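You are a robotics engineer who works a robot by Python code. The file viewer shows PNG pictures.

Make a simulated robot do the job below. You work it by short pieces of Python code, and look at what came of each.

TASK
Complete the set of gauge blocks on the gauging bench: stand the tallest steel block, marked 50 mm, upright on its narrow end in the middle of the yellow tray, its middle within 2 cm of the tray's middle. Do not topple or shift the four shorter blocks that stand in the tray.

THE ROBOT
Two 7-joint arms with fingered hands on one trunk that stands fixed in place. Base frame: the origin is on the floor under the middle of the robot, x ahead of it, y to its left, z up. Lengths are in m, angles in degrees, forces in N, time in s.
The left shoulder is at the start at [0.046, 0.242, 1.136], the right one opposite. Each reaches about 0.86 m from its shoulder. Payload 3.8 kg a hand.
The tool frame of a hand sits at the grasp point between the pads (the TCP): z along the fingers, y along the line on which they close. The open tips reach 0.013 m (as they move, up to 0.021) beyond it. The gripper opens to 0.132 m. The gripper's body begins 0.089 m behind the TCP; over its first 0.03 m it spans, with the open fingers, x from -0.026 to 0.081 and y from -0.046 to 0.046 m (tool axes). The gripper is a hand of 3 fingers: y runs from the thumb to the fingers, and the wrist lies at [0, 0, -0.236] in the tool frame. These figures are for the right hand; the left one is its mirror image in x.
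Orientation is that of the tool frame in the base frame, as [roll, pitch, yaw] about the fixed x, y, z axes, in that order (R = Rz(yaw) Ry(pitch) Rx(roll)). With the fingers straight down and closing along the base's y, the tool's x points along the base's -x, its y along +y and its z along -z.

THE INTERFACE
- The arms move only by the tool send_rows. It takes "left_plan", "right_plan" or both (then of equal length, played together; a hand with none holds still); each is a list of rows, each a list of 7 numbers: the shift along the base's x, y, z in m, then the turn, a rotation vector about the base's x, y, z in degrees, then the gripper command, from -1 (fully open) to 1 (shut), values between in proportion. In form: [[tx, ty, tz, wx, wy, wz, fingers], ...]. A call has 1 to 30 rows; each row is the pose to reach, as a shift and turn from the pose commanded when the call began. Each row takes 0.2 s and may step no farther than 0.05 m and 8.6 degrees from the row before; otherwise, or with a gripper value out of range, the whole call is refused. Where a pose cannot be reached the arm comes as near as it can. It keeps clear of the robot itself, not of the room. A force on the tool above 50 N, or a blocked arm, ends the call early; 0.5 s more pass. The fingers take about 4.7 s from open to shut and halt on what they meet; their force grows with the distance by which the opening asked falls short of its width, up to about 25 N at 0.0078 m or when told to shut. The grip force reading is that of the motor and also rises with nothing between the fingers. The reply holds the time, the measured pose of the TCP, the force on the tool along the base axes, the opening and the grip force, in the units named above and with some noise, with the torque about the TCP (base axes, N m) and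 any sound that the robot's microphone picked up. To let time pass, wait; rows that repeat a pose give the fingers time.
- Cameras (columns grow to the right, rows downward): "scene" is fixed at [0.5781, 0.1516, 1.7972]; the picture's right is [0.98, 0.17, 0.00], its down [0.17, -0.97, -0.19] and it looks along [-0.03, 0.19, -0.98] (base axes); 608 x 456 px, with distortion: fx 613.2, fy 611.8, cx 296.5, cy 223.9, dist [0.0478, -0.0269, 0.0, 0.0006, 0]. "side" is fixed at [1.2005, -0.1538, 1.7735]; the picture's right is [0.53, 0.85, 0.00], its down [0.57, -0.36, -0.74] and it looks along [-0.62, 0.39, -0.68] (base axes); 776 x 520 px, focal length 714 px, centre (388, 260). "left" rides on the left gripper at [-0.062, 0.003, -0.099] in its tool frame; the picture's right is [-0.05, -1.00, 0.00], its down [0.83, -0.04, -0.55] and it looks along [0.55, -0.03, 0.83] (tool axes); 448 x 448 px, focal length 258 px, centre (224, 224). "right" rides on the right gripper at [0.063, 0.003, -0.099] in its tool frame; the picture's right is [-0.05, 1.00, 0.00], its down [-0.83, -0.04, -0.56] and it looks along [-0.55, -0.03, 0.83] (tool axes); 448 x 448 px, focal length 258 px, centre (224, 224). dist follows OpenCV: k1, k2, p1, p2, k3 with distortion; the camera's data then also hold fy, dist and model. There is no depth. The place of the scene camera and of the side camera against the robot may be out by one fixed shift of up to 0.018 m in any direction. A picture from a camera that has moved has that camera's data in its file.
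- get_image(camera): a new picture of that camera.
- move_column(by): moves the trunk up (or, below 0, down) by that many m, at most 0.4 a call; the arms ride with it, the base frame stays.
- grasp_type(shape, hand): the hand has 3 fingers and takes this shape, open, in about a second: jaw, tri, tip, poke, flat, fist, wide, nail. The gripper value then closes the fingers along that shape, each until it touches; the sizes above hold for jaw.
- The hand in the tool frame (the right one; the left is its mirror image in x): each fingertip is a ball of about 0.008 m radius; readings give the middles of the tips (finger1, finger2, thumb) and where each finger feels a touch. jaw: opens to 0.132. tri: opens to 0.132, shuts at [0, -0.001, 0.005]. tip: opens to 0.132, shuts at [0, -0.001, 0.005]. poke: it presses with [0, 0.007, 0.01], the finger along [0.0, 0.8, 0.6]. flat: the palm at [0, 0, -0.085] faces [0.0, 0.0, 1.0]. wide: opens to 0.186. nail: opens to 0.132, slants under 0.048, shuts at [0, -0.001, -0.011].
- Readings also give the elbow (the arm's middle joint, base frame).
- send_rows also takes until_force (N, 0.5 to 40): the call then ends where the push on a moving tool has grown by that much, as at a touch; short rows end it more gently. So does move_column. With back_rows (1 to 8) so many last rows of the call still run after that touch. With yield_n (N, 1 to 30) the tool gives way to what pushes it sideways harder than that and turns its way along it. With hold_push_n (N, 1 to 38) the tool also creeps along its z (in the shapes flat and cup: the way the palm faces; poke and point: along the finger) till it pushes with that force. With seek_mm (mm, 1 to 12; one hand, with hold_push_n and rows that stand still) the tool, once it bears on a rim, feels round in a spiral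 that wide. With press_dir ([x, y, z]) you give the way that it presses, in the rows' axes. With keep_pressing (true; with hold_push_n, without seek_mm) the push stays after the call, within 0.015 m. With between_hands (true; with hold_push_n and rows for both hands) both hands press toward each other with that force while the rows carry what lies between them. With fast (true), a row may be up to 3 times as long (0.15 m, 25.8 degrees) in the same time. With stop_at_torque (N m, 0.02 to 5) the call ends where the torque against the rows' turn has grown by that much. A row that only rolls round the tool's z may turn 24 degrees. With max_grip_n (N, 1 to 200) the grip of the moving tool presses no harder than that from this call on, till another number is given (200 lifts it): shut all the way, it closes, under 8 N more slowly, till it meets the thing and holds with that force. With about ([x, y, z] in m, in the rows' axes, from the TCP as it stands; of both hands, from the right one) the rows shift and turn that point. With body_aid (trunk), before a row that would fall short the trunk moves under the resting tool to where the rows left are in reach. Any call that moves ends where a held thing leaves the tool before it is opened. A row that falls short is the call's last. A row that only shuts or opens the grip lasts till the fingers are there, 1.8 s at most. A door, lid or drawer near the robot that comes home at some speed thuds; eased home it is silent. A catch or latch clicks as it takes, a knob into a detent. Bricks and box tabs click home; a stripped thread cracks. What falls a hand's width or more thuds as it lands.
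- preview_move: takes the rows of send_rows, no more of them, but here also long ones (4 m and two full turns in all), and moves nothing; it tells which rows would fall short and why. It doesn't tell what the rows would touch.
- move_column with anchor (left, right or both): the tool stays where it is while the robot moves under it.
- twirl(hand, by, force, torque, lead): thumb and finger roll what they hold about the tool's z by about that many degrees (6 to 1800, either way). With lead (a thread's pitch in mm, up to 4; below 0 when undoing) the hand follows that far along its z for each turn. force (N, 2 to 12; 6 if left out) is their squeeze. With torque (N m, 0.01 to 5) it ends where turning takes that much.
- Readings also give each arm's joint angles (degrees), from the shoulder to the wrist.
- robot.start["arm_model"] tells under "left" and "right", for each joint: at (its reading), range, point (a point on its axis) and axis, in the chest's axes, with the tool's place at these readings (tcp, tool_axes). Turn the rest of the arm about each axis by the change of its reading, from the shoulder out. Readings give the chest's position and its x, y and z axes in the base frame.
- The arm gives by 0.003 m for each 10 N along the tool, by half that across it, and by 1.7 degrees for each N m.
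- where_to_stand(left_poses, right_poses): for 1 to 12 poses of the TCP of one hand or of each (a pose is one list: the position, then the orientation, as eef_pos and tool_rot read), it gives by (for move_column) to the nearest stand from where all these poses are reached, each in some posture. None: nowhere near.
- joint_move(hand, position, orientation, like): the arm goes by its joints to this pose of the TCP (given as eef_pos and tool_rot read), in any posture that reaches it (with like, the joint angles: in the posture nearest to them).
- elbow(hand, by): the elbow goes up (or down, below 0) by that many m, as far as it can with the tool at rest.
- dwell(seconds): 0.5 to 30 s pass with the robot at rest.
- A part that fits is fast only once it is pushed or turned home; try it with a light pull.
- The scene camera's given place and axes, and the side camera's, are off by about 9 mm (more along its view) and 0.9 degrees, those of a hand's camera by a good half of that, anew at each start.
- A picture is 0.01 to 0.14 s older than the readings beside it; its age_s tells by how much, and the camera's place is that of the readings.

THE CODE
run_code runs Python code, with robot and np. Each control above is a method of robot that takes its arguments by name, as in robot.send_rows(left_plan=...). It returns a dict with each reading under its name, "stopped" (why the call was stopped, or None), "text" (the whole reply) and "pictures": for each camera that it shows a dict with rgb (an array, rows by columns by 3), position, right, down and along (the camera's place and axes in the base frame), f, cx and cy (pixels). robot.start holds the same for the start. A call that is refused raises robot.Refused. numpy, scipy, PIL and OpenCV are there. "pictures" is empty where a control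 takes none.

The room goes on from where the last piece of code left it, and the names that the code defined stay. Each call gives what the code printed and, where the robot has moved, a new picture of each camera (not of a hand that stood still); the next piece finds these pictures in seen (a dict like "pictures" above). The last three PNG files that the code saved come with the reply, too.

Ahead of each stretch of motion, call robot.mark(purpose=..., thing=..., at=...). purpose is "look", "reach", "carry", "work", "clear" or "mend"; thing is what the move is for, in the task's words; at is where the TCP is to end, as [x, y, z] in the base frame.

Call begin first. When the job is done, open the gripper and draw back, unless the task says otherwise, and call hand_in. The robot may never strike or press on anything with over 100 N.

Request:
begin()

```text
The code runs in /workdir/runs/start0.
t: 0.0
left_eef_pos: [0.3103, 0.3805, 1.141]
left_tool_rot: [-180.0, -0.1, 180.0]
left_wrist_force: [0.6, 1.0, -0.1]
left_torque: [-0.02, 0.01, 0.03]
left_finger_gap: 0.1318
left_grip_force: 0.1
left_shape: jaw
left_fingertips: [[-0.0121, 0.0745, 0.0051], [0.0118, 0.0744, 0.0047], [0.0002, -0.0746, 0.0043]]
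left_joint angles: [31.3, 106.9, 23.9, 115.0, -57.4, 113.8, -47.1]
left_elbow: [0.0998, 0.543, 1.2442]
right_eef_pos: [0.3664, 0.0684, 1.1135]
right_tool_rot: [-180.0, -0.1, -180.0]
right_wrist_force: [-0.2, 0.4, 0.4]
right_torque: [0.03, -0.01, 0.01]
right_finger_gap: 0.1321
right_grip_force: 0.1
right_shape: jaw
right_fingertips: [[0.0123, 0.0743, 0.0048], [-0.0131, 0.0741, 0.0051], [0.0003, -0.075, 0.0045]]
right_joint angles: [123.8, 29.6, -60.5, 93.3, 109.5, -104.2, 5.6]
right_elbow: [0.3668, -0.2215, 1.268]
trunk travel left (down, up): [-0.438, 0.044]
chest position: [0.0165, -0.0009, 1.1419]
chest axes: [[0.9529, 0.0002, -0.3032], [-0.0002, 1.0, 0.0], [0.3032, 0.0001, 0.9529]]
at 0 s; pictures: scene, right, left, side
```

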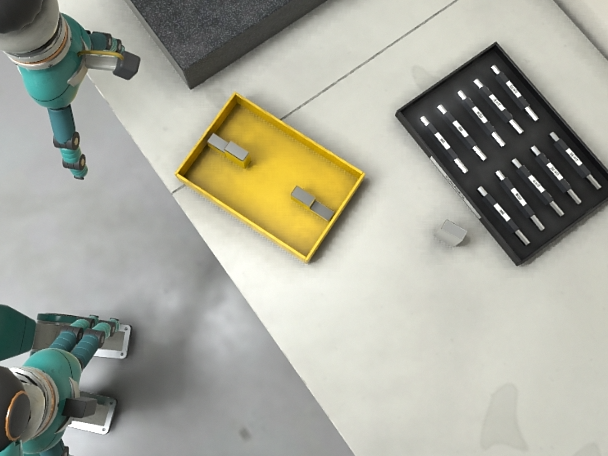

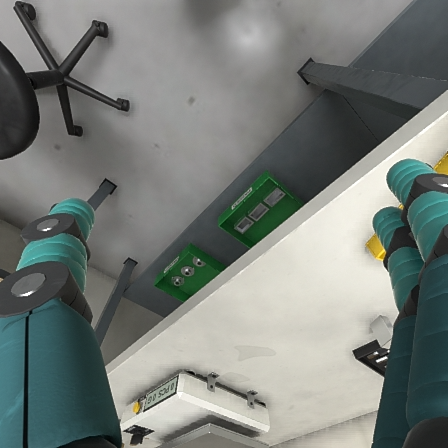

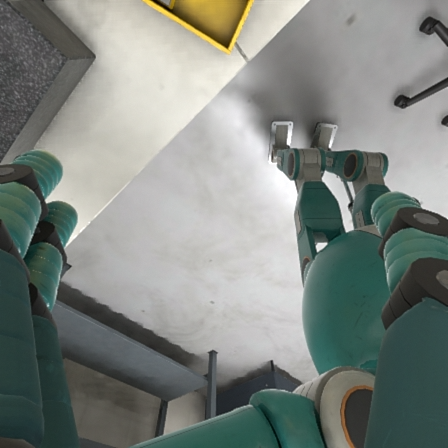

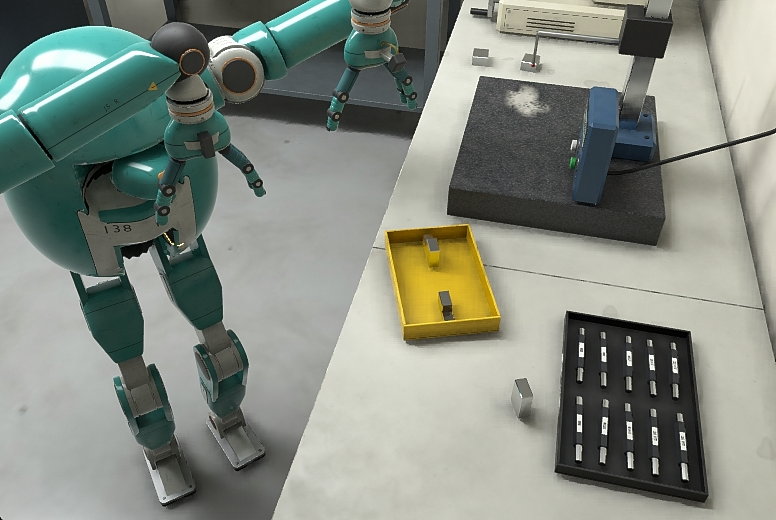

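```python
from PIL import Image
import cv2
print(robot.start.keys())
P=robot.start['pictures']
for k,v in P.items():
    print(k,{a:b for a,b in v.items() if a!='rgb'})
def crop(pic,box,s,name):
    im=Image.fromarray(np.asarray(pic['rgb']).astype(np.uint8)).crop(box)
    im=im.resize((im.width*s,im.height*s),Image.BICUBIC); im.save(name)
crop(P['scene'],(160,80,380,280),5,'a.png')
crop(P['scene'],(420,200,490,270),14,'b.png')
crop(P['side'],(490,360,560,430),14,'c.png')
print(robot.start['arm_model'])
```

```text
dict_keys(['stopped', 'text', 't', 'left_eef_pos', 'left_tool_rot', 'left_wrist_force', 'left_torque', 'left_finger_gap', 'left_grip_force', 'left_shape', 'left_fingertips', 'left_joint angles', 'left_elbow', 'right_eef_pos', 'right_tool_rot', 'right_wrist_force', 'right_torque', 'right_finger_gap', 'right_grip_force', 'right_shape', 'right_fingertips', 'right_joint angles', 'right_elbow', 'trunk travel left (down, up)', 'chest position', 'chest axes', 'pictures', 'arm_model'])
scene {'position': array([0.5781, 0.1516, 1.7972]), 'right': array([0.9848, 0.1738, 0.    ]), 'down': array([ 0.1707, -0.9671, -0.1887]), 'along': array([-0.0328,  0.1858, -0.982 ]), 'f': 613.2, 'cx': 296.5, 'cy': 223.9, 'fy': 611.8, 'dist': array([ 0.0478, -0.0269,  0.    ,  0.0006,  0.    ]), 'model': 'radial', 'age_s': 0.026}
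right {'position': array([0.3031, 0.071 , 1.2125]), 'right': array([ 0.0529,  0.9986, -0.0012]), 'down': array([ 0.8301, -0.0432,  0.5561]), 'along': array([ 0.5552, -0.0304, -0.8312]), 'f': 257.8, 'cx': 224.0, 'cy': 224.0, 'age_s': 0.015}
left {'position': array([0.3729, 0.3844, 1.2405]), 'right': array([ 5.330e-02, -9.986e-01, -4.000e-04]), 'down': array([-0.8307, -0.0446,  0.5549]), 'along': array([-0.5542, -0.0293, -0.8319]), 'f': 257.8, 'cx': 224.0, 'cy': 224.0, 'age_s': 0.034}
side {'position': array([ 1.2005, -0.1538,  1.7735]), 'right': array([0.5333, 0.8459, 0.    ]), 'down': array([ 0.5712, -0.3601, -0.7376]), 'along': array([-0.6239,  0.3934, -0.6752]), 'f': 714.3, 'cx': 388.0, 'cy': 260.0, 'age_s': 0.043}
{'left': {'at': [31.26, 106.87, 23.91, 115.01, -57.36, 113.82, -47.09], 'range': [[-66.0, 170.0], [-23.0, 147.0], [-147.0, 147.0], [2.0, 144.0], [-164.0, 164.0], [-115.0, 115.0], [-172.0, 172.0]], 'point': [[0.02, 0.1739, 0.0], [0.0306, 0.242, 0.0028], [0.0309, 0.3346, 0.031], [0.0484, 0.5434, 0.1199], [0.1048, 0.5067, 0.1935], [0.2093, 0.3808, 0.3125], [0.226, 0.3808, 0.2601]], 'axis': [[0.0, -0.9553, -0.2955], [0.8548, -0.1534, 0.4958], [-0.0029, -0.9567, -0.291], [0.8209, 0.1639, -0.5471], [-0.5163, 0.6224, -0.5883], [0.6482, 0.7329, 0.2064], [-0.3035, 0.0, 0.9528]], 'slides': [False, False, False, False, False, False, False], 'tcp': [0.281, 0.3808, 0.0873], 'tool_axes': [[-0.9528, -0.0006, -0.3035], [-0.0006, 1.0, -0.0002], [0.3035, 0.0, -0.9528]]}, 'right': {'at': [123.83, 29.58, -60.54, 93.3, 109.51, -104.18, 5.63], 'range': [[-66.0, 170.0], [-23.0, 147.0], [-147.0, 147.0], [2.0, 144.0], [-164.0, 164.0], [-115.0, 115.0], [-172.0, 172.0]], 'point': [[0.02, -0.1739, 0.0], [0.0369, -0.2335, 0.0303], [0.1154, -0.2378, 0.0867], [0.295, -0.2193, 0.2253], [0.303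, -0.1271, 0.2624], [0.2696, 0.0682, 0.3038], [0.2863, 0.0682, 0.2514]], 'axis': [[0.0, -0.9553, 0.2955], [0.5568, -0.2455, -0.7936], [0.8113, -0.0443, 0.583], [-0.5725, -0.2625, 0.7768], [-0.1651, 0.9649, 0.2044], [0.9482, 0.0982, 0.3021], [0.3036, -0.0001, -0.9528]], 'slides': [False, False, False, False, False, False, False], 'tcp': [0.3414, 0.0681, 0.0786], 'tool_axes': [[-0.9528, -0.0001, -0.3036], [0.0, 1.0, -0.0002], [0.3036, -0.0001, -0.9528]]}}
at 0 s; pictures: a.png, b.png, c.png
```

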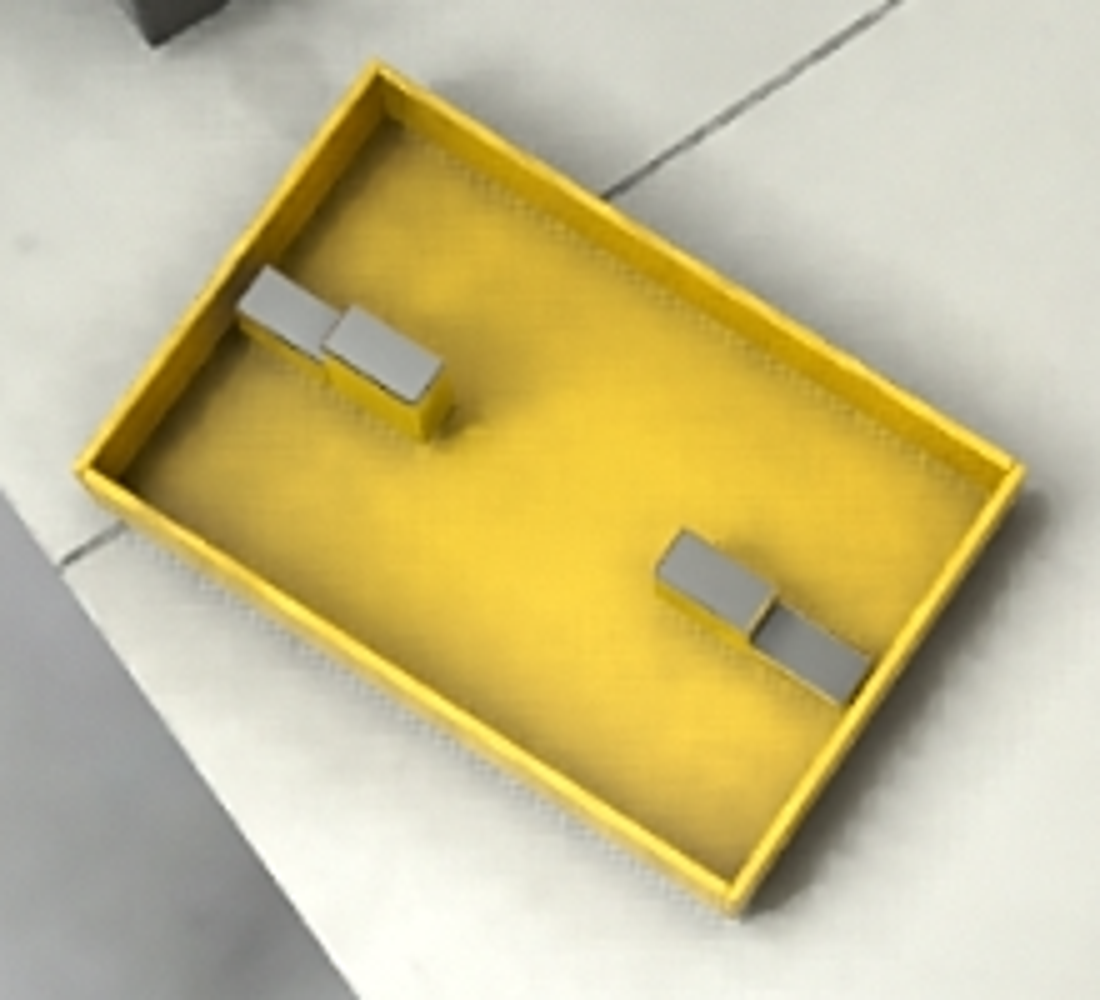

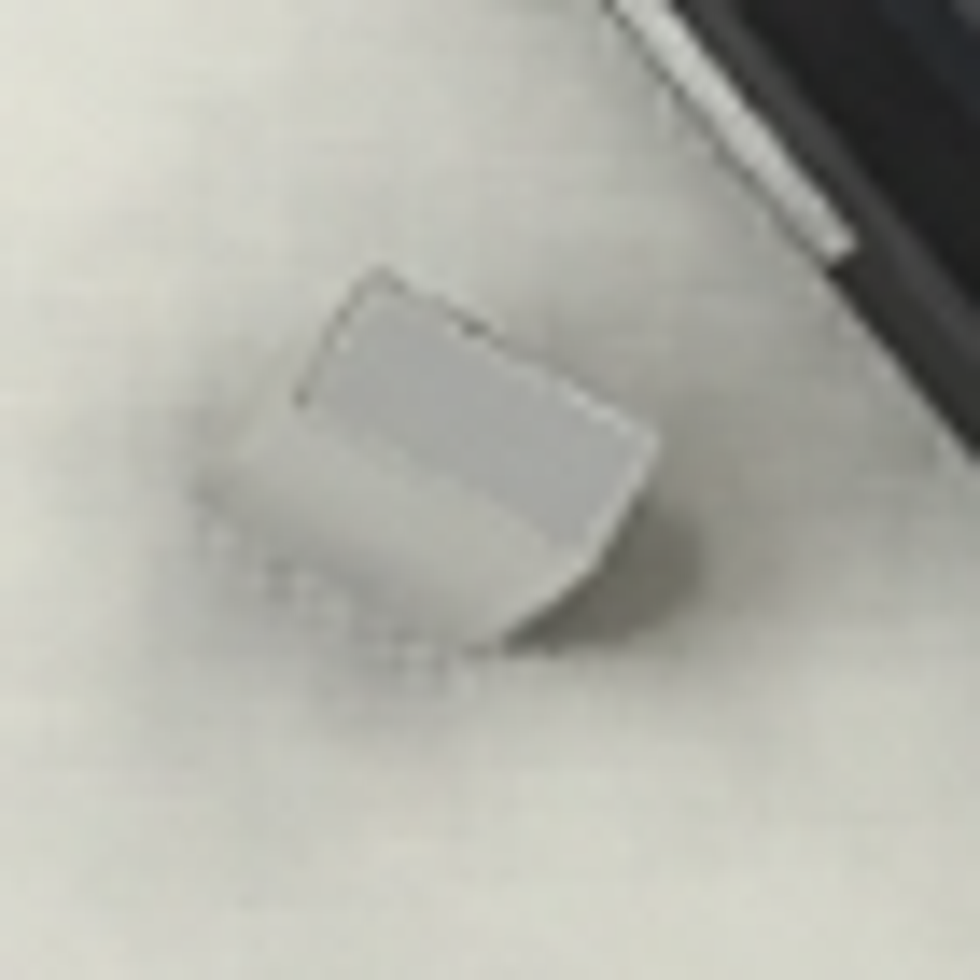

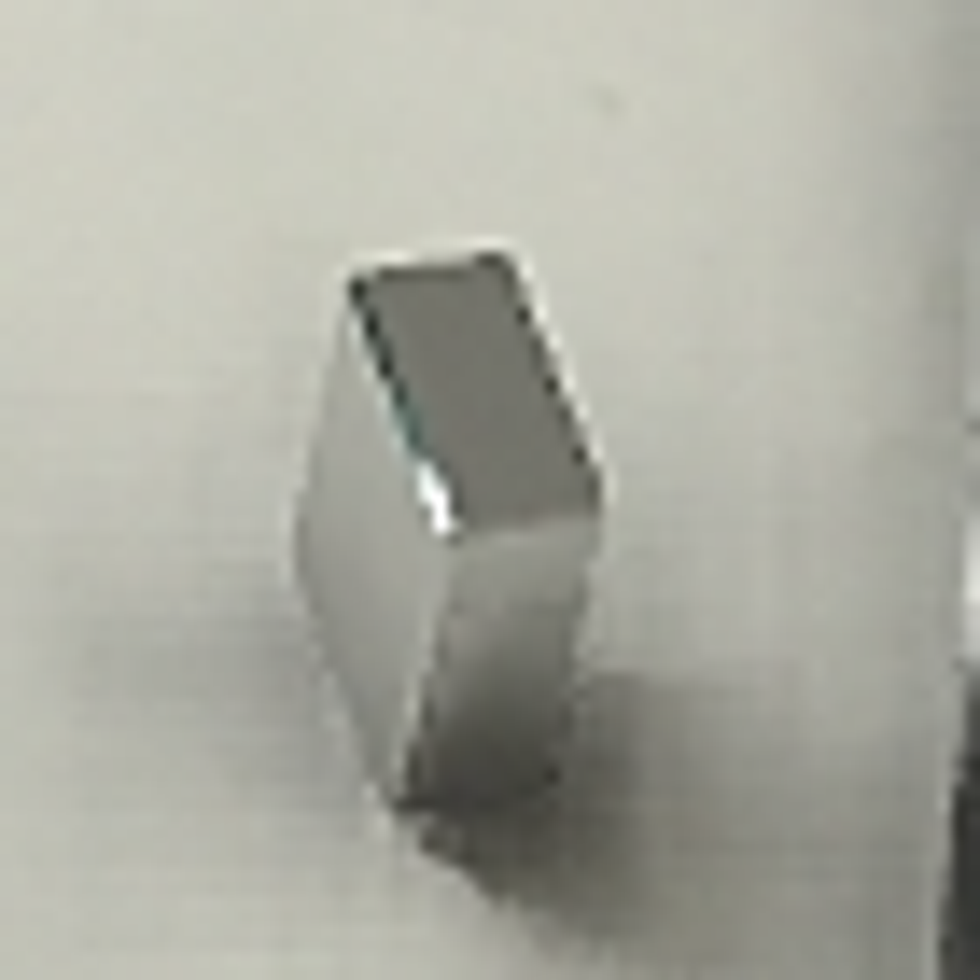

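```python
crop(P['side'],(370,210,520,350),7,'a.png')
crop(P['side'],(450,30,570,90),8,'b.png')
crop(P['right'],(328,120,448,390),4,'c.png')
```

```text
at 0 s; pictures: a.png, b.png, c.png
```

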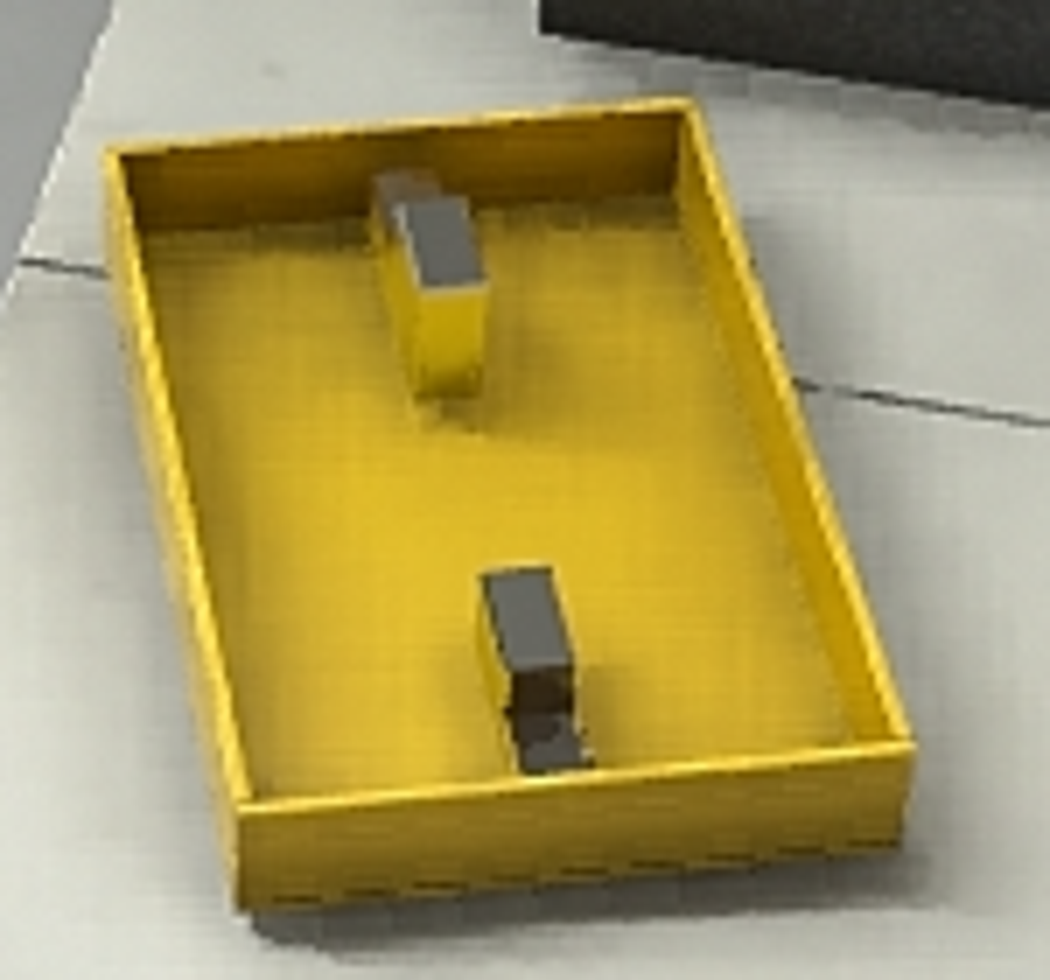

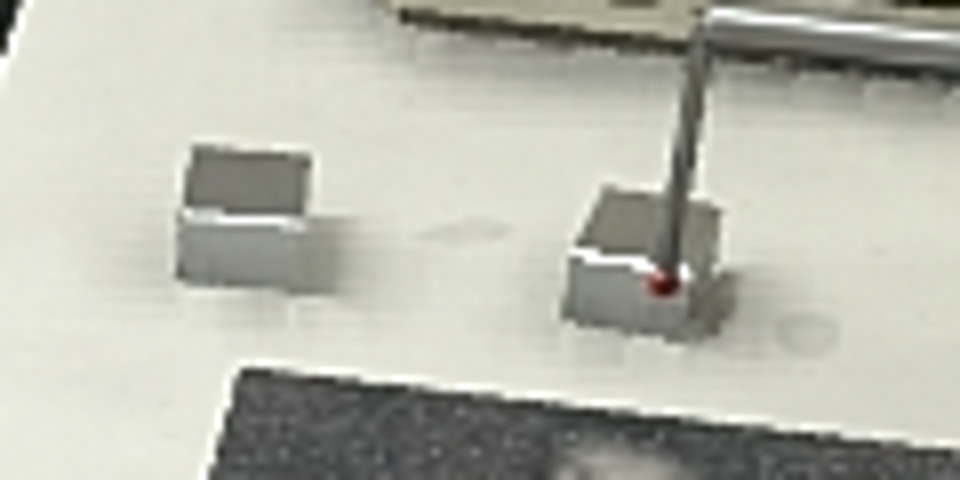

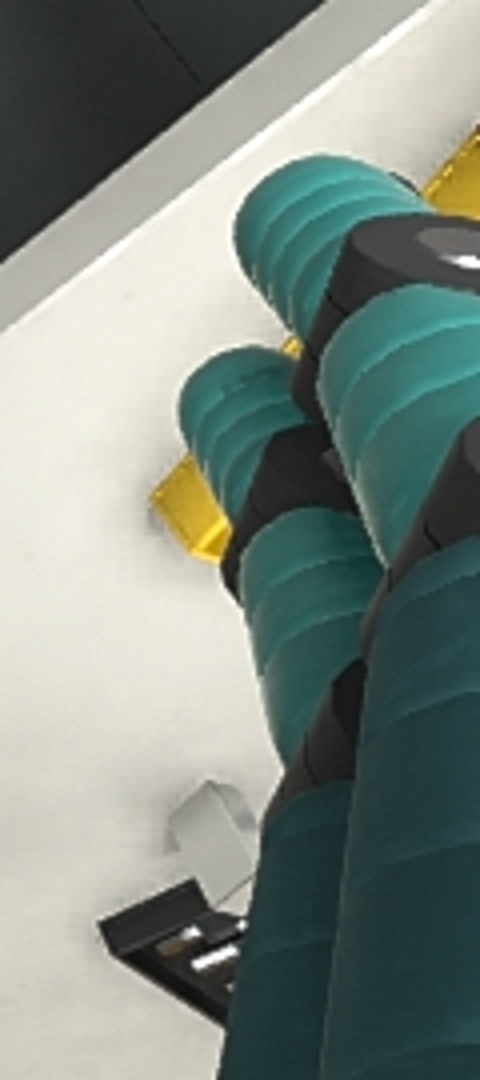

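```python
def ray(pic,uv):
    x=(uv[0]-pic['cx'])/pic['f']; y=(uv[1]-pic['cy'])/pic.get('fy',pic['f'])
    if 'dist' in pic:
        K=np.array([[pic['f'],0,pic['cx']],[0,pic['fy'],pic['cy']],[0,0,1]])
        x,y=cv2.undistortPoints(np.array([[uv]],float),K,np.array(pic['dist'],float))[0,0]
    d=np.array(pic['along'])+x*np.array(pic['right'])+y*np.array(pic['down'])
    return np.array(pic['position']),d/np.linalg.norm(d)
def proj(pic,p):
    q=np.array(p)-pic['position']; z=q@pic['along']; x=q@pic['right']/z; y=q@pic['down']/z
    if 'dist' in pic:
        k1,k2,p1,p2,k3=pic['dist']; r2=x*x+y*y; s=1+k1*r2+k2*r2*r2
        x,y=x*s+2*p1*x*y+p2*(r2+2*x*x), y*s+p1*(r2+2*y*y)+2*p2*x*y
    return np.array([pic['cx']+pic['f']*x,pic['cy']+pic.get('fy',pic['f'])*y])
def tri(rays):
    A=np.zeros((3,3));b=np.zeros(3)
    for o,d in rays:
        M=np.eye(3)-np.outer(d,d);A+=M;b+=M@o
    p=np.linalg.solve(A,b)
    return p,[round(float(np.linalg.norm(np.cross(p-o,d))),4) for o,d in rays]
def onz(pic,uv,z):
    o,d=ray(pic,uv); return o+d*(z-o[2])/d[2]
np.set_printoptions(precision=4,suppress=True)
sc=lambda X,Y:(160+X/5,80+Y/5)
sd=lambda X,Y:(370+X/7,210+Y/7)
sb=lambda X,Y:(420+X/14,200+Y/14)
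db=lambda X,Y:(490+X/14,360+Y/14)
pairs={'trayA':(sc(76,470),sd(105,148)),'trayB':(sc(376,60),sd(695,98)),'trayC':(sc(1026,468),sd(915,748)),'trayD':(sc(736,908),sd(238,815)),
'b1':(sb(295,410),db(345,272)),'b2':(sb(380,265),db(510,250)),'b3':(sb(662,432),db(608,505)),'b4':(sb(580,575),db(445,540)),
'L1':(sc(322,347),sd(398,205)),'L2':(sc(352,305),sd(467,196)),'L3':(sc(443,362),sd(487,285)),'L4':(sc(415,403),sd(420,291)),
'R1':(sc(655,572),sd(480,572)),'R2':(sc(685,530),sd(551,566)),'R3':(sc(777,592),sd(573,663)),'R4':(sc(748,634),sd(508,670))}
T={}
for k,(a,b) in pairs.items():
    T[k],e=tri([ray(P['scene'],a),ray(P['side'],b)]); print(k,T[k],e)
for g in (['trayA','trayB','trayC','trayD'],['b1','b2','b3','b4'],['L1','L2','L3','L4'],['R1','R2','R3','R4']):
    print(g,np.mean([T[k] for k in g],0))
    for i in range(4):
        d=T[g[(i+1)%4]]-T[g[i]]; print('  ',np.linalg.norm(d),np.degrees(np.arctan2(d[1],d[0])))
print('bottom b4',tri([ray(P['scene'],sb(490,650)),ray(P['side'],db(392,812))]))
```

```text
trayA [0.3685 0.3585 0.9482] [0.0051, 0.0051]
trayB [0.4287 0.4997 0.9433] [0.0069, 0.0069]
trayC [0.6365 0.4089 0.9378] [0.0045, 0.0045]
trayD [0.5753 0.2659 0.9431] [0.0035, 0.0035]
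b1 [0.752  0.3421 0.9494] [0.0027, 0.0027]
b2 [0.7586 0.3585 0.9489] [0.0028, 0.0028]
b3 [0.7885 0.3464 0.9482] [0.0026, 0.0026]
b4 [0.7824 0.3306 0.9469] [0.0024, 0.0024]
L1 [0.4313 0.4057 0.9526] [0.0053, 0.0053]
L2 [0.438  0.4206 0.9532] [0.0066, 0.0066]
L3 [0.4662 0.4082 0.9507] [0.0055, 0.0055]
L4 [0.4602 0.3935 0.9516] [0.0044, 0.0044]
R1 [0.5357 0.3597 0.9358] [0.004, 0.004]
R2 [0.5424 0.3745 0.9353] [0.0049, 0.0049]
R3 [0.5716 0.3603 0.9358] [0.0044, 0.0044]
R4 [0.5654 0.3464 0.9358] [0.0042, 0.0042]
['trayA', 'trayB', 'trayC', 'trayD'] [0.5023 0.3832 0.9431]
   0.1535964518858754 66.89742289046285
   0.22681176190305344 -23.59686792717125
   0.1556702850217166 -113.17397416218233
   0.22663632022684999 155.88118951373087
['b1', 'b2', 'b3', 'b4'] [0.7704 0.3444 0.9483]
   0.01772647269842562 68.11260535833996
   0.03226217796800957 -22.113827276437245
   0.016958505933693902 -110.94904837137567
   0.03263016375506994 159.31255814201256
['L1', 'L2', 'L3', 'L4'] [0.4489 0.407  0.9521]
   0.016325282476507254 65.8213090983093
   0.030910516541338855 -23.775298623316225
   0.015903845295747718 -111.99477066230864
   0.031435462419370556 157.03025379015327
['R1', 'R2', 'R3', 'R4'] [0.5538 0.3602 0.9357]
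   0.016249876884021536 65.51886341471814
   0.03242886965672744 -25.944025022002446
   0.015195626885644785 -114.0862753883856
   0.032519428451727096 155.90581319616396
bottom b4 (array([0.7843, 0.3296, 0.9035]), [0.0019, 0.0019])
at 0 s; pictures: none, as the robot has not moved
```

```python
from scipy.spatial.transform import Rotation as Rot
def Rtool(yaw,tilt=0,side=0):
    # fingers down, tool y along base y turned by yaw; tilt>0 leans the fingers forward
    return Rot.from_euler('z',yaw,degrees=True)*Rot.from_euler('y',-tilt,degrees=True)*Rot.from_euler('x',side,degrees=True)*Rot.from_euler('xyz',[180,0,180],degrees=True)
def pose(p,R): return [float(x) for x in list(p)+list(R.as_euler('xyz',degrees=True))]
for hand in ('left','right'):
  for tilt in (0,10,20,30,40):
    R=Rtool(-22,tilt)
    ps=[pose([0.77,0.344,0.935],R),pose([0.77,0.344,1.02],R),pose([0.502,0.383,1.02],R),pose([0.502,0.383,0.938],R)]
    r=robot.where_to_stand(**{hand+'_poses':ps})
    print(hand,tilt,r['text'])
```

```text
left 0 by: None
left 10 by: None
left 20 by: None
left 30 by: None
left 40 by: None
right 0 by: None
right 10 by: None
right 20 by: None
right 30 by: None
right 40 by: None
at 0 s; pictures: scene, side
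```

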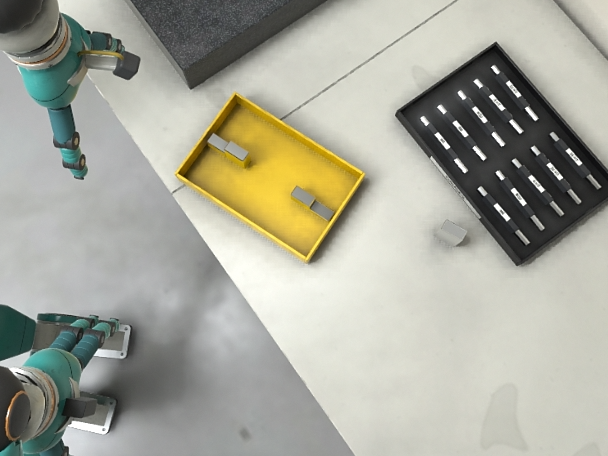

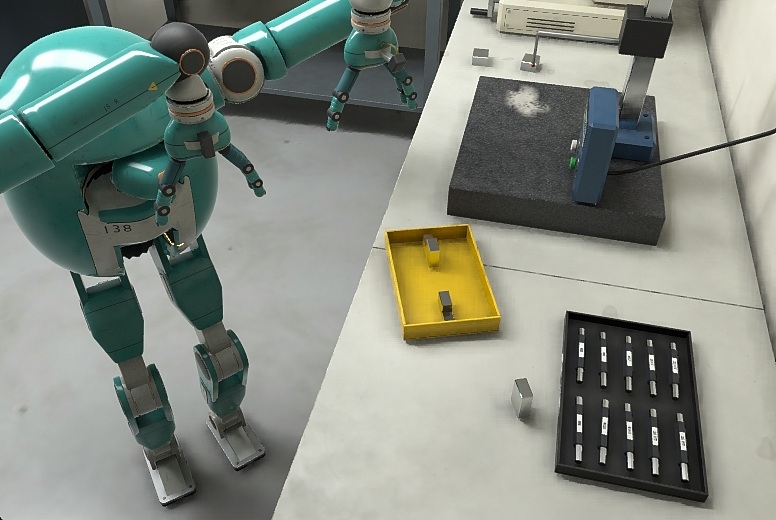

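```python
from PIL import ImageDraw
def tips(r,hand):
    R=Rot.from_euler('xyz',r[hand+'_tool_rot'],degrees=True)
    return np.array(r[hand+'_eef_pos'])+R.apply(np.array(r[hand+'_fingertips']))
def cropm(pic,box,s,name,pts=[],rad=None):
    im=Image.fromarray(np.asarray(pic['rgb']).astype(np.uint8)).crop(box)
    im=im.resize((im.width*s,im.height*s),Image.BICUBIC); d=ImageDraw.Draw(im)
    for p in pts:
        u=(proj(pic,p)-box[:2])*s
        d.ellipse([u[0]-2,u[1]-2,u[0]+2,u[1]+2],fill='red')
        if rad:
            rr=rad*pic['f']/((np.array(p)-pic['position'])@pic['along'])*s
            d.ellipse([u[0]-rr,u[1]-rr,u[0]+rr,u[1]+rr],outline='red')
    im.save(name)
S=robot.start
tp=list(tips(S,'left'))+list(tips(S,'right'))
for t in tp: print(t,proj(P['scene'],t),proj(P['side'],t))
cropm(P['scene'],(20,10,160,360),4,'a.png',tp,0.008)
cropm(P['side'],(140,60,440,240),4,'b.png',tp,0.008)
cropm(P['left'],(0,0,448,448),2,'c.png',tp[:3]+[T['trayA'],T['trayB'],T['trayD']],0.008)
```

```text
[0.3224 0.455  1.1359] [124.4462  40.8055] [415.3834 113.0812]
[0.2985 0.4549 1.1363] [104.0234  37.2311] [407.6236 106.7385]
[0.3101 0.3059 1.1367] [ 83.4841 160.843 ] [335.3347 134.7978]
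[0.3541 0.1427 1.1087] [ 95.688  314.3664] [256.9853 194.7491]
[0.3795 0.1425 1.1084] [118.2678 318.5093] [263.9422 203.6296]
[ 0.3661 -0.0066  1.109 ] [ 72.4924 457.327 ] [165.1401 232.5413]
at 0 s; pictures: a.png, b.png, c.png
```

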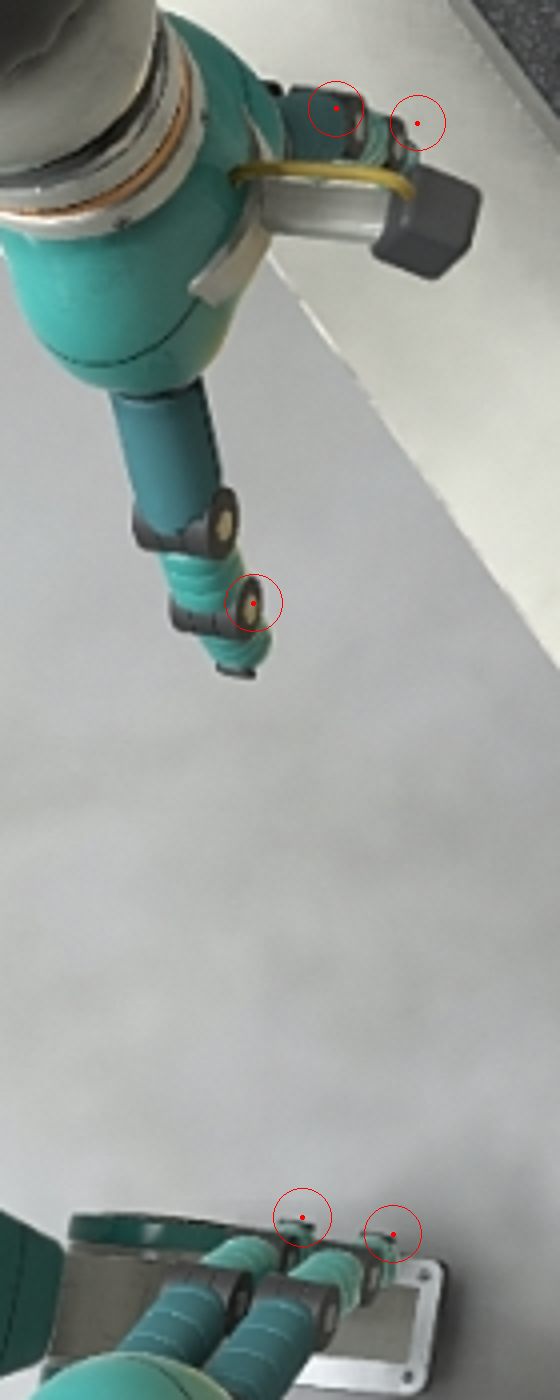

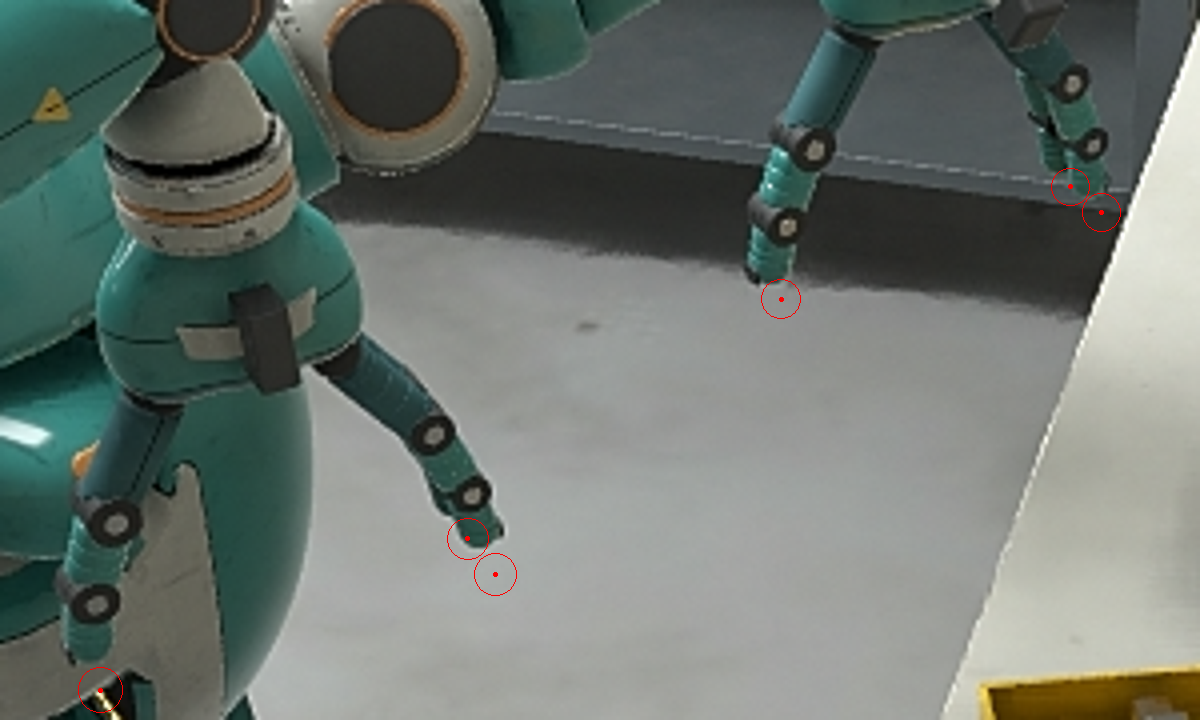

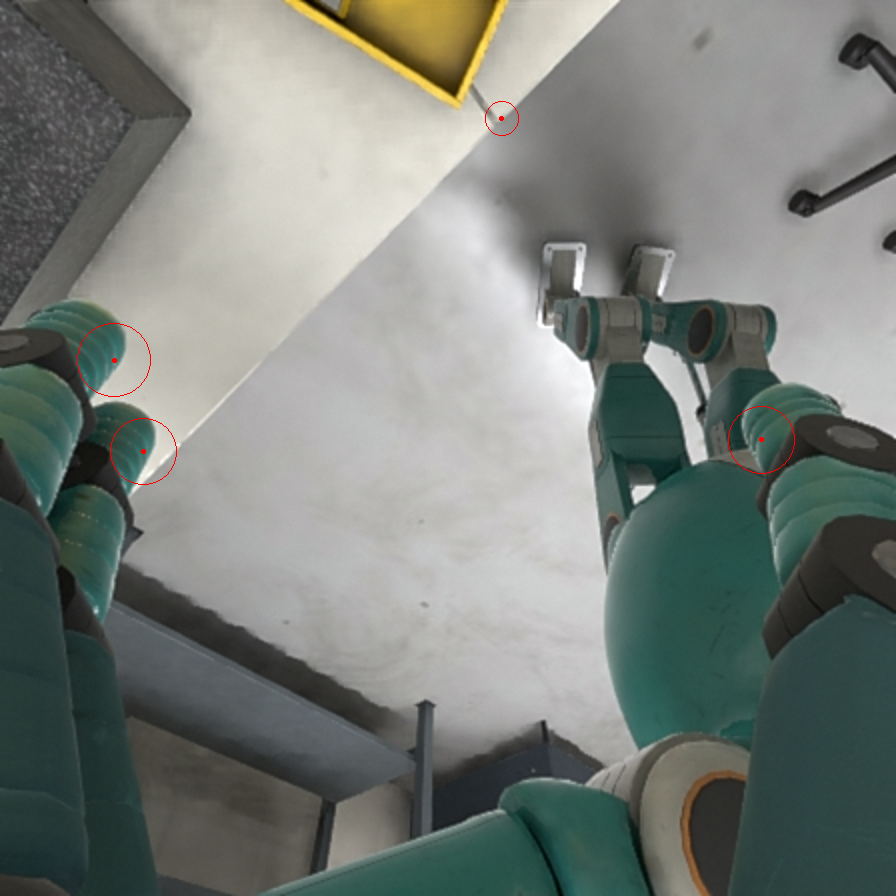

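```python
for tilt in (0,20,30,40,45,50,55,60,70,80):
    R=Rtool(-22,tilt)
    out=[]
    for p in ([0.77,0.344,0.935],[0.77,0.344,1.0],[0.502,0.383,1.0],[0.502,0.383,0.938]):
        r=robot.where_to_stand(left_poses=[pose(p,R)])
        out.append(r['text'])
    print(tilt,out)
print(r.keys())
```

```text
0 ['by: None', 'by: None', 'by: 0.0', 'by: 0.0']
20 ['by: None', 'by: None', 'by: 0.0', 'by: 0.0']
30 ['by: None', 'by: None', 'by: 0.0', 'by: 0.0']
40 ['by: -0.1', 'by: None', 'by: 0.0', 'by: 0.0']
45 ['by: -0.1', 'by: -0.1', 'by: 0.0', 'by: 0.0']
50 ['by: -0.1', 'by: -0.1', 'by: 0.0', 'by: 0.0']
55 ['by: -0.1', 'by: -0.1', 'by: 0.0', 'by: 0.0']
60 ['by: -0.1', 'by: -0.1', 'by: 0.0', 'by: 0.0']
70 ['by: -0.2', 'by: -0.1', 'by: 0.0', 'by: 0.0']
80 ['by: -0.2', 'by: -0.1', 'by: 0.0', 'by: 0.0']
dict_keys(['stopped', 'text', 'by', 'pictures'])
at 0 s; pictures: scene, side
```

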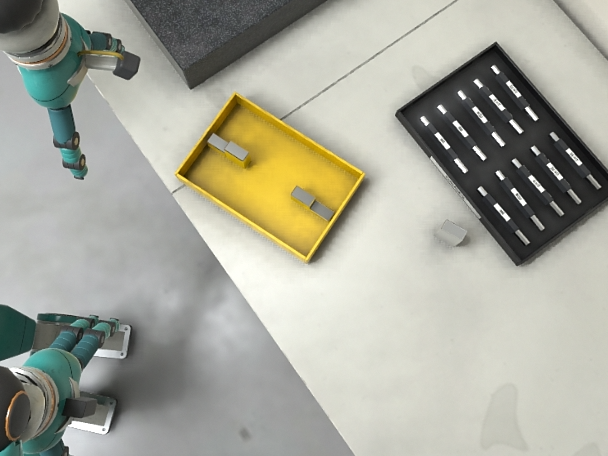

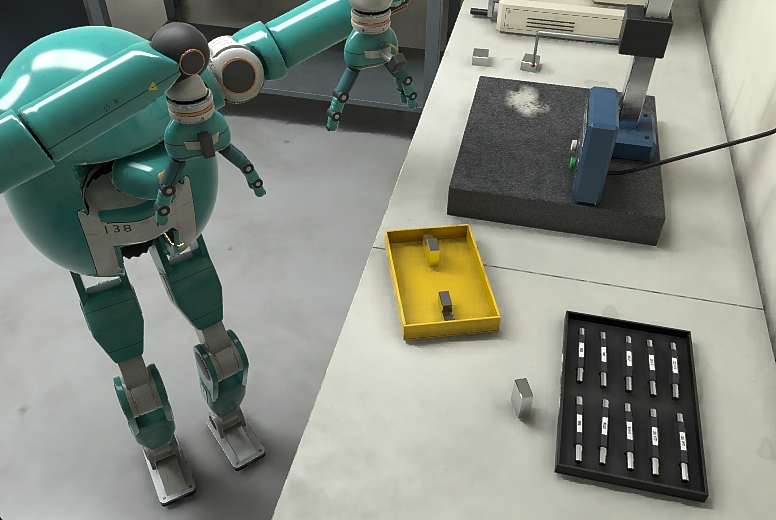

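```python
def curR(r,hand='left'): return Rot.from_euler('xyz',r[hand+'_tool_rot'],degrees=True)
p0=np.array(S['left_eef_pos']);R0=curR(S)
def row(p,R,g,pb,Rb): return [float(x) for x in list(np.array(p)-pb)+list((R*Rb.inv()).as_rotvec(degrees=True))+[g]]
for tilt in (25,30,35,40,45,50,60):
    R=Rtool(-22,tilt)
    rows=[row([0.68,0.38,1.05],R,0,p0,R0),row([0.77,0.344,1.0],R,0,p0,R0),row([0.77,0.344,0.935],R,0,p0,R0),row([0.77,0.344,1.0],R,0,p0,R0),row([0.50,0.383,1.0],R,0,p0,R0),row([0.50,0.383,0.935],R,0,p0,R0)]
    r=robot.preview_move(left_plan=rows)
    print(tilt,r['text'])
print(r.keys())
```

```text
25 left hand would fall short: row 1, 2, 3, 4, 5 (row 1: joint 1, 2 at its end (1 is at the shoulder); short by 0.03 m and 3.0 degrees; another posture of the arm reaches the last pose; with body_aid the robot looks for a place from which the rows are in reach)
left fingertips at the last pose, as now bent (base frame): [[0.54, 0.447, 0.935], [0.52, 0.455, 0.925], [0.474, 0.313, 0.931]]
30 left hand would fall short: row 1, 2, 3, 4, 5 (row 1: joint 1, 2 at its end (1 is at the shoulder); short by 0.006 m and 1.0 degrees; another posture of the arm reaches the last pose; with body_aid the robot looks for a place from which the rows are in reach)
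left fingertips at the last pose, as now bent (base frame): [[0.54, 0.447, 0.936], [0.521, 0.455, 0.924], [0.474, 0.313, 0.931]]
35 left hand would fall short: row 2, 3, 4, 5 (row 2: joint 1, 2 at its end (1 is at the shoulder); short by 0.093 m and 0.0 degrees; another posture of the arm reaches the last pose; with body_aid the robot looks for a place from which the rows are in reach)
left fingertips at the last pose, as now bent (base frame): [[0.54, 0.447, 0.937], [0.521, 0.455, 0.923], [0.474, 0.313, 0.931]]
40 left hand would fall short: row 2, 3, 4, 5 (row 2: joint 1, 2 at its end (1 is at the shoulder); short by 0.074 m and 0.0 degrees; another posture of the arm reaches the last pose; with body_aid the robot looks for a place from which the rows are in reach)
left fingertips at the last pose, as now bent (base frame): [[0.539, 0.447, 0.938], [0.522, 0.454, 0.923], [0.474, 0.313, 0.931]]
45 left hand would fall short: row 2, 3, 4, 5 (row 2: joint 1, 2 at its end (1 is at the shoulder); short by 0.06 m and 0.0 degrees; another posture of the arm reaches the last pose; with body_aid the robot looks for a place from which the rows are in reach)
left fingertips at the last pose, as now bent (base frame): [[0.539, 0.447, 0.939], [0.523, 0.454, 0.922], [0.475, 0.313, 0.932]]
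50 left hand would fall short: row 2, 3, 4 (row 2: joint 1, 2 at its end (1 is at the shoulder); short by 0.049 m and 0.0 degrees; another posture of the arm reaches the last pose; with body_aid the robot looks for a place from which the rows are in reach)
left fingertips at the last pose, as now bent (base frame): [[0.539, 0.448, 0.94], [0.524, 0.453, 0.922], [0.475, 0.313, 0.932]]
60 left hand would fall short: row 2, 3, 4 (row 2: joint 1, 2 at its end (1 is at the shoulder); short by 0.035 m and 0.0 degrees; another posture of the arm reaches the last pose; with body_aid the robot looks for a place from which the rows are in reach)
left fingertips at the last pose, as now bent (base frame): [[0.537, 0.448, 0.942], [0.526, 0.453, 0.921], [0.475, 0.312, 0.932]]
dict_keys(['stopped', 'text', 'left hand would fall short', 'left fingertips at the last pose, as now bent (base frame)', 'pictures'])
at 0 s; pictures: scene, side
```

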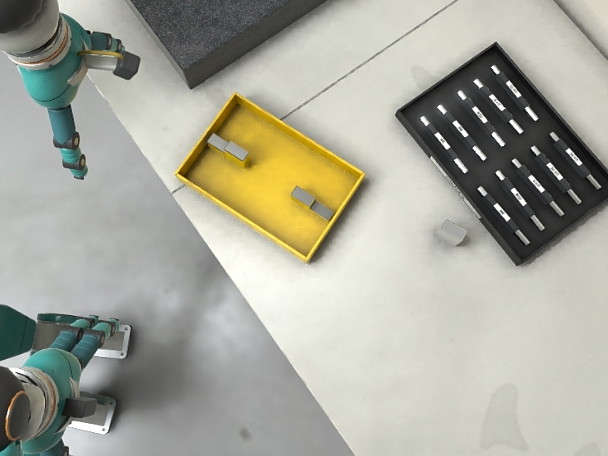

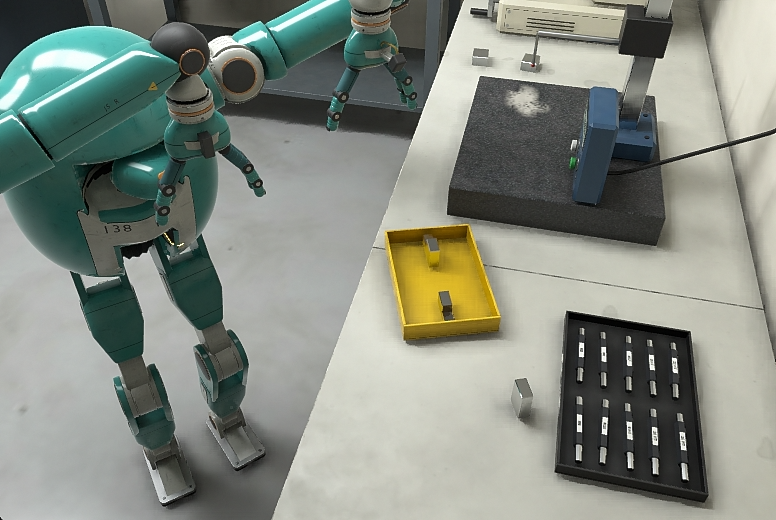

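```python
from scipy.optimize import least_squares
AM=S['arm_model']['left']
def chest(r): return np.array(r['chest position']),np.array(r['chest axes']).T
def fk(q,ch,M=AM):
    Rr=np.eye(3);t=np.zeros(3);pts=[]
    for i in range(7):
        a=np.array(M['axis'][i]);a=a/np.linalg.norm(a);p=np.array(M['point'][i])
        pts.append(Rr@p+t)
        Ri=Rot.from_rotvec(a*np.radians(q[i]-M['at'][i])).as_matrix()
        t=t+Rr@(p-Ri@p);Rr=Rr@Ri
    tcp=Rr@np.array(M['tcp'])+t;Rt=Rr@np.array(M['tool_axes']).T
    c,C=ch
    return c+C@tcp,Rot.from_matrix(C@Rt),[c+C@x for x in pts]
ch0=chest(S)
f=fk(S['left_joint angles'],ch0);print(f[0],f[1].as_euler('xyz',degrees=True),f[2])
rng=np.array(AM['range'])
def ik(p,R,q0,ch,w=0.002):
    def res(q):
        a,b,_=fk(q,ch)
        return np.r_[(a-p)*100,(b*R.inv()).as_rotvec()*30,w*(q-q0)]
    s=least_squares(res,np.clip(q0,rng[:,0]+3.1,rng[:,1]-3.1),bounds=(rng[:,0]+3,rng[:,1]-3))
    a,b,pts=fk(s.x,ch)
    return s.x,np.linalg.norm(a-p),np.degrees((b*R.inv()).magnitude()),pts[3]
np.set_printoptions(precision=3,suppress=True,linewidth=160)
for tilt in (30,35,40,45,50,55):
    for q0 in ([110,40,-60,40,-90,60,0],[110,30,-30,40,-90,60,0]):
        print(tilt,ik(np.array([0.775,0.36,0.93]),Rtool(-22,tilt),np.array(q0,float),ch0))
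```

```text
[0.3109 0.38   1.1401] [ 179.968     0.0926 -179.9409] [array([0.0355, 0.173 , 1.1358]), array([0.0465, 0.2411, 1.1353]), array([0.0553, 0.3337, 1.1621]), array([0.0988, 0.5425, 1.2416]), array([0.1749, 0.5058, 1.2947]), array([0.3105, 0.3799, 1.3765]), array([0.3106, 0.3799, 1.3215])]
30 (array([  97.99 ,   41.505,  -61.374,   11.11 ,  -82.724,   63.943, -125.892]), np.float64(0.0030128051423100616), np.float64(0.41016597375420216), array([0.373, 0.323, 1.142]))
30 (array([  96.99 ,   40.783,  -48.16 ,   11.02 ,  -95.515,   65.254, -125.9  ]), np.float64(0.0030237647905231894), np.float64(0.41166078171783593), array([0.373, 0.323, 1.142]))
35 (array([  91.246,   49.759,  -56.812,   29.984,  -85.933,   58.878, -117.466]), np.float64(3.263458862788812e-05), np.float64(0.005275934166636372), array([0.352, 0.375, 1.126]))
35 (array([  88.618,   47.709,  -43.289,   29.818,  -97.897,   62.289, -117.633]), np.float64(2.932617693396426e-05), np.float64(0.004718463445910031), array([0.353, 0.372, 1.115]))
40 (array([  86.481,   54.42 ,  -55.125,   40.316,  -85.666,   52.943, -113.868]), np.float64(1.8930940571655785e-05), np.float64(0.003958228113640534), array([0.335, 0.404, 1.114]))
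40 (array([  83.011,   51.698,  -41.636,   40.121,  -96.856,   57.337, -114.02 ]), np.float64(1.6495197613733818e-05), np.float64(0.003412478474717659), array([0.336, 0.399, 1.098]))
45 (array([  82.187,   57.318,  -52.896,   47.056,  -85.427,   47.116, -112.464]), np.float64(1.543785533387596e-05), np.float64(0.0039326611492121934), array([0.321, 0.423, 1.104]))
45 (array([  78.258,   54.102,  -39.449,   46.838,  -96.11 ,   52.102, -112.588]), np.float64(1.3056739291166534e-05), np.float64(0.003296401239444172), array([0.321, 0.418, 1.084]))
50 (array([  77.947,   59.101,  -50.1  ,   51.905,  -85.179,   41.481, -112.44 ]), np.float64(1.4828614553613144e-05), np.float64(0.004285606018933594), array([0.308, 0.437, 1.092]))
50 (array([  73.842,   55.491,  -36.87 ,   51.672,  -95.432,   46.825, -112.52 ]), np.float64(1.2210878729955865e-05), np.float64(0.0035113428911112054), array([0.308, 0.43 , 1.071]))
55 (array([  73.596,   59.87 ,  -46.492,   55.396,  -84.879,   36.243, -113.72 ]), np.float64(1.5744609981395998e-05), np.float64(0.0048851366905073084), array([0.297, 0.447, 1.079]))
55 (array([  69.614,   55.968,  -33.784,   55.162,  -94.688,   41.729, -113.729]), np.float64(1.268852623498025e-05), np.float64(0.003927677882986205), array([0.297, 0.439, 1.056]))
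at 0 s; pictures: none, as the robot has not moved
```

```python
crop(P['left'],(0,0,320,110),5,'a.png')
crop(P['right'],(340,220,410,380),8,'b.png')
crop(P['side'],(430,160,680,260),5,'c.png')
```

```text
at 0 s; pictures: a.png, b.png, c.png
```

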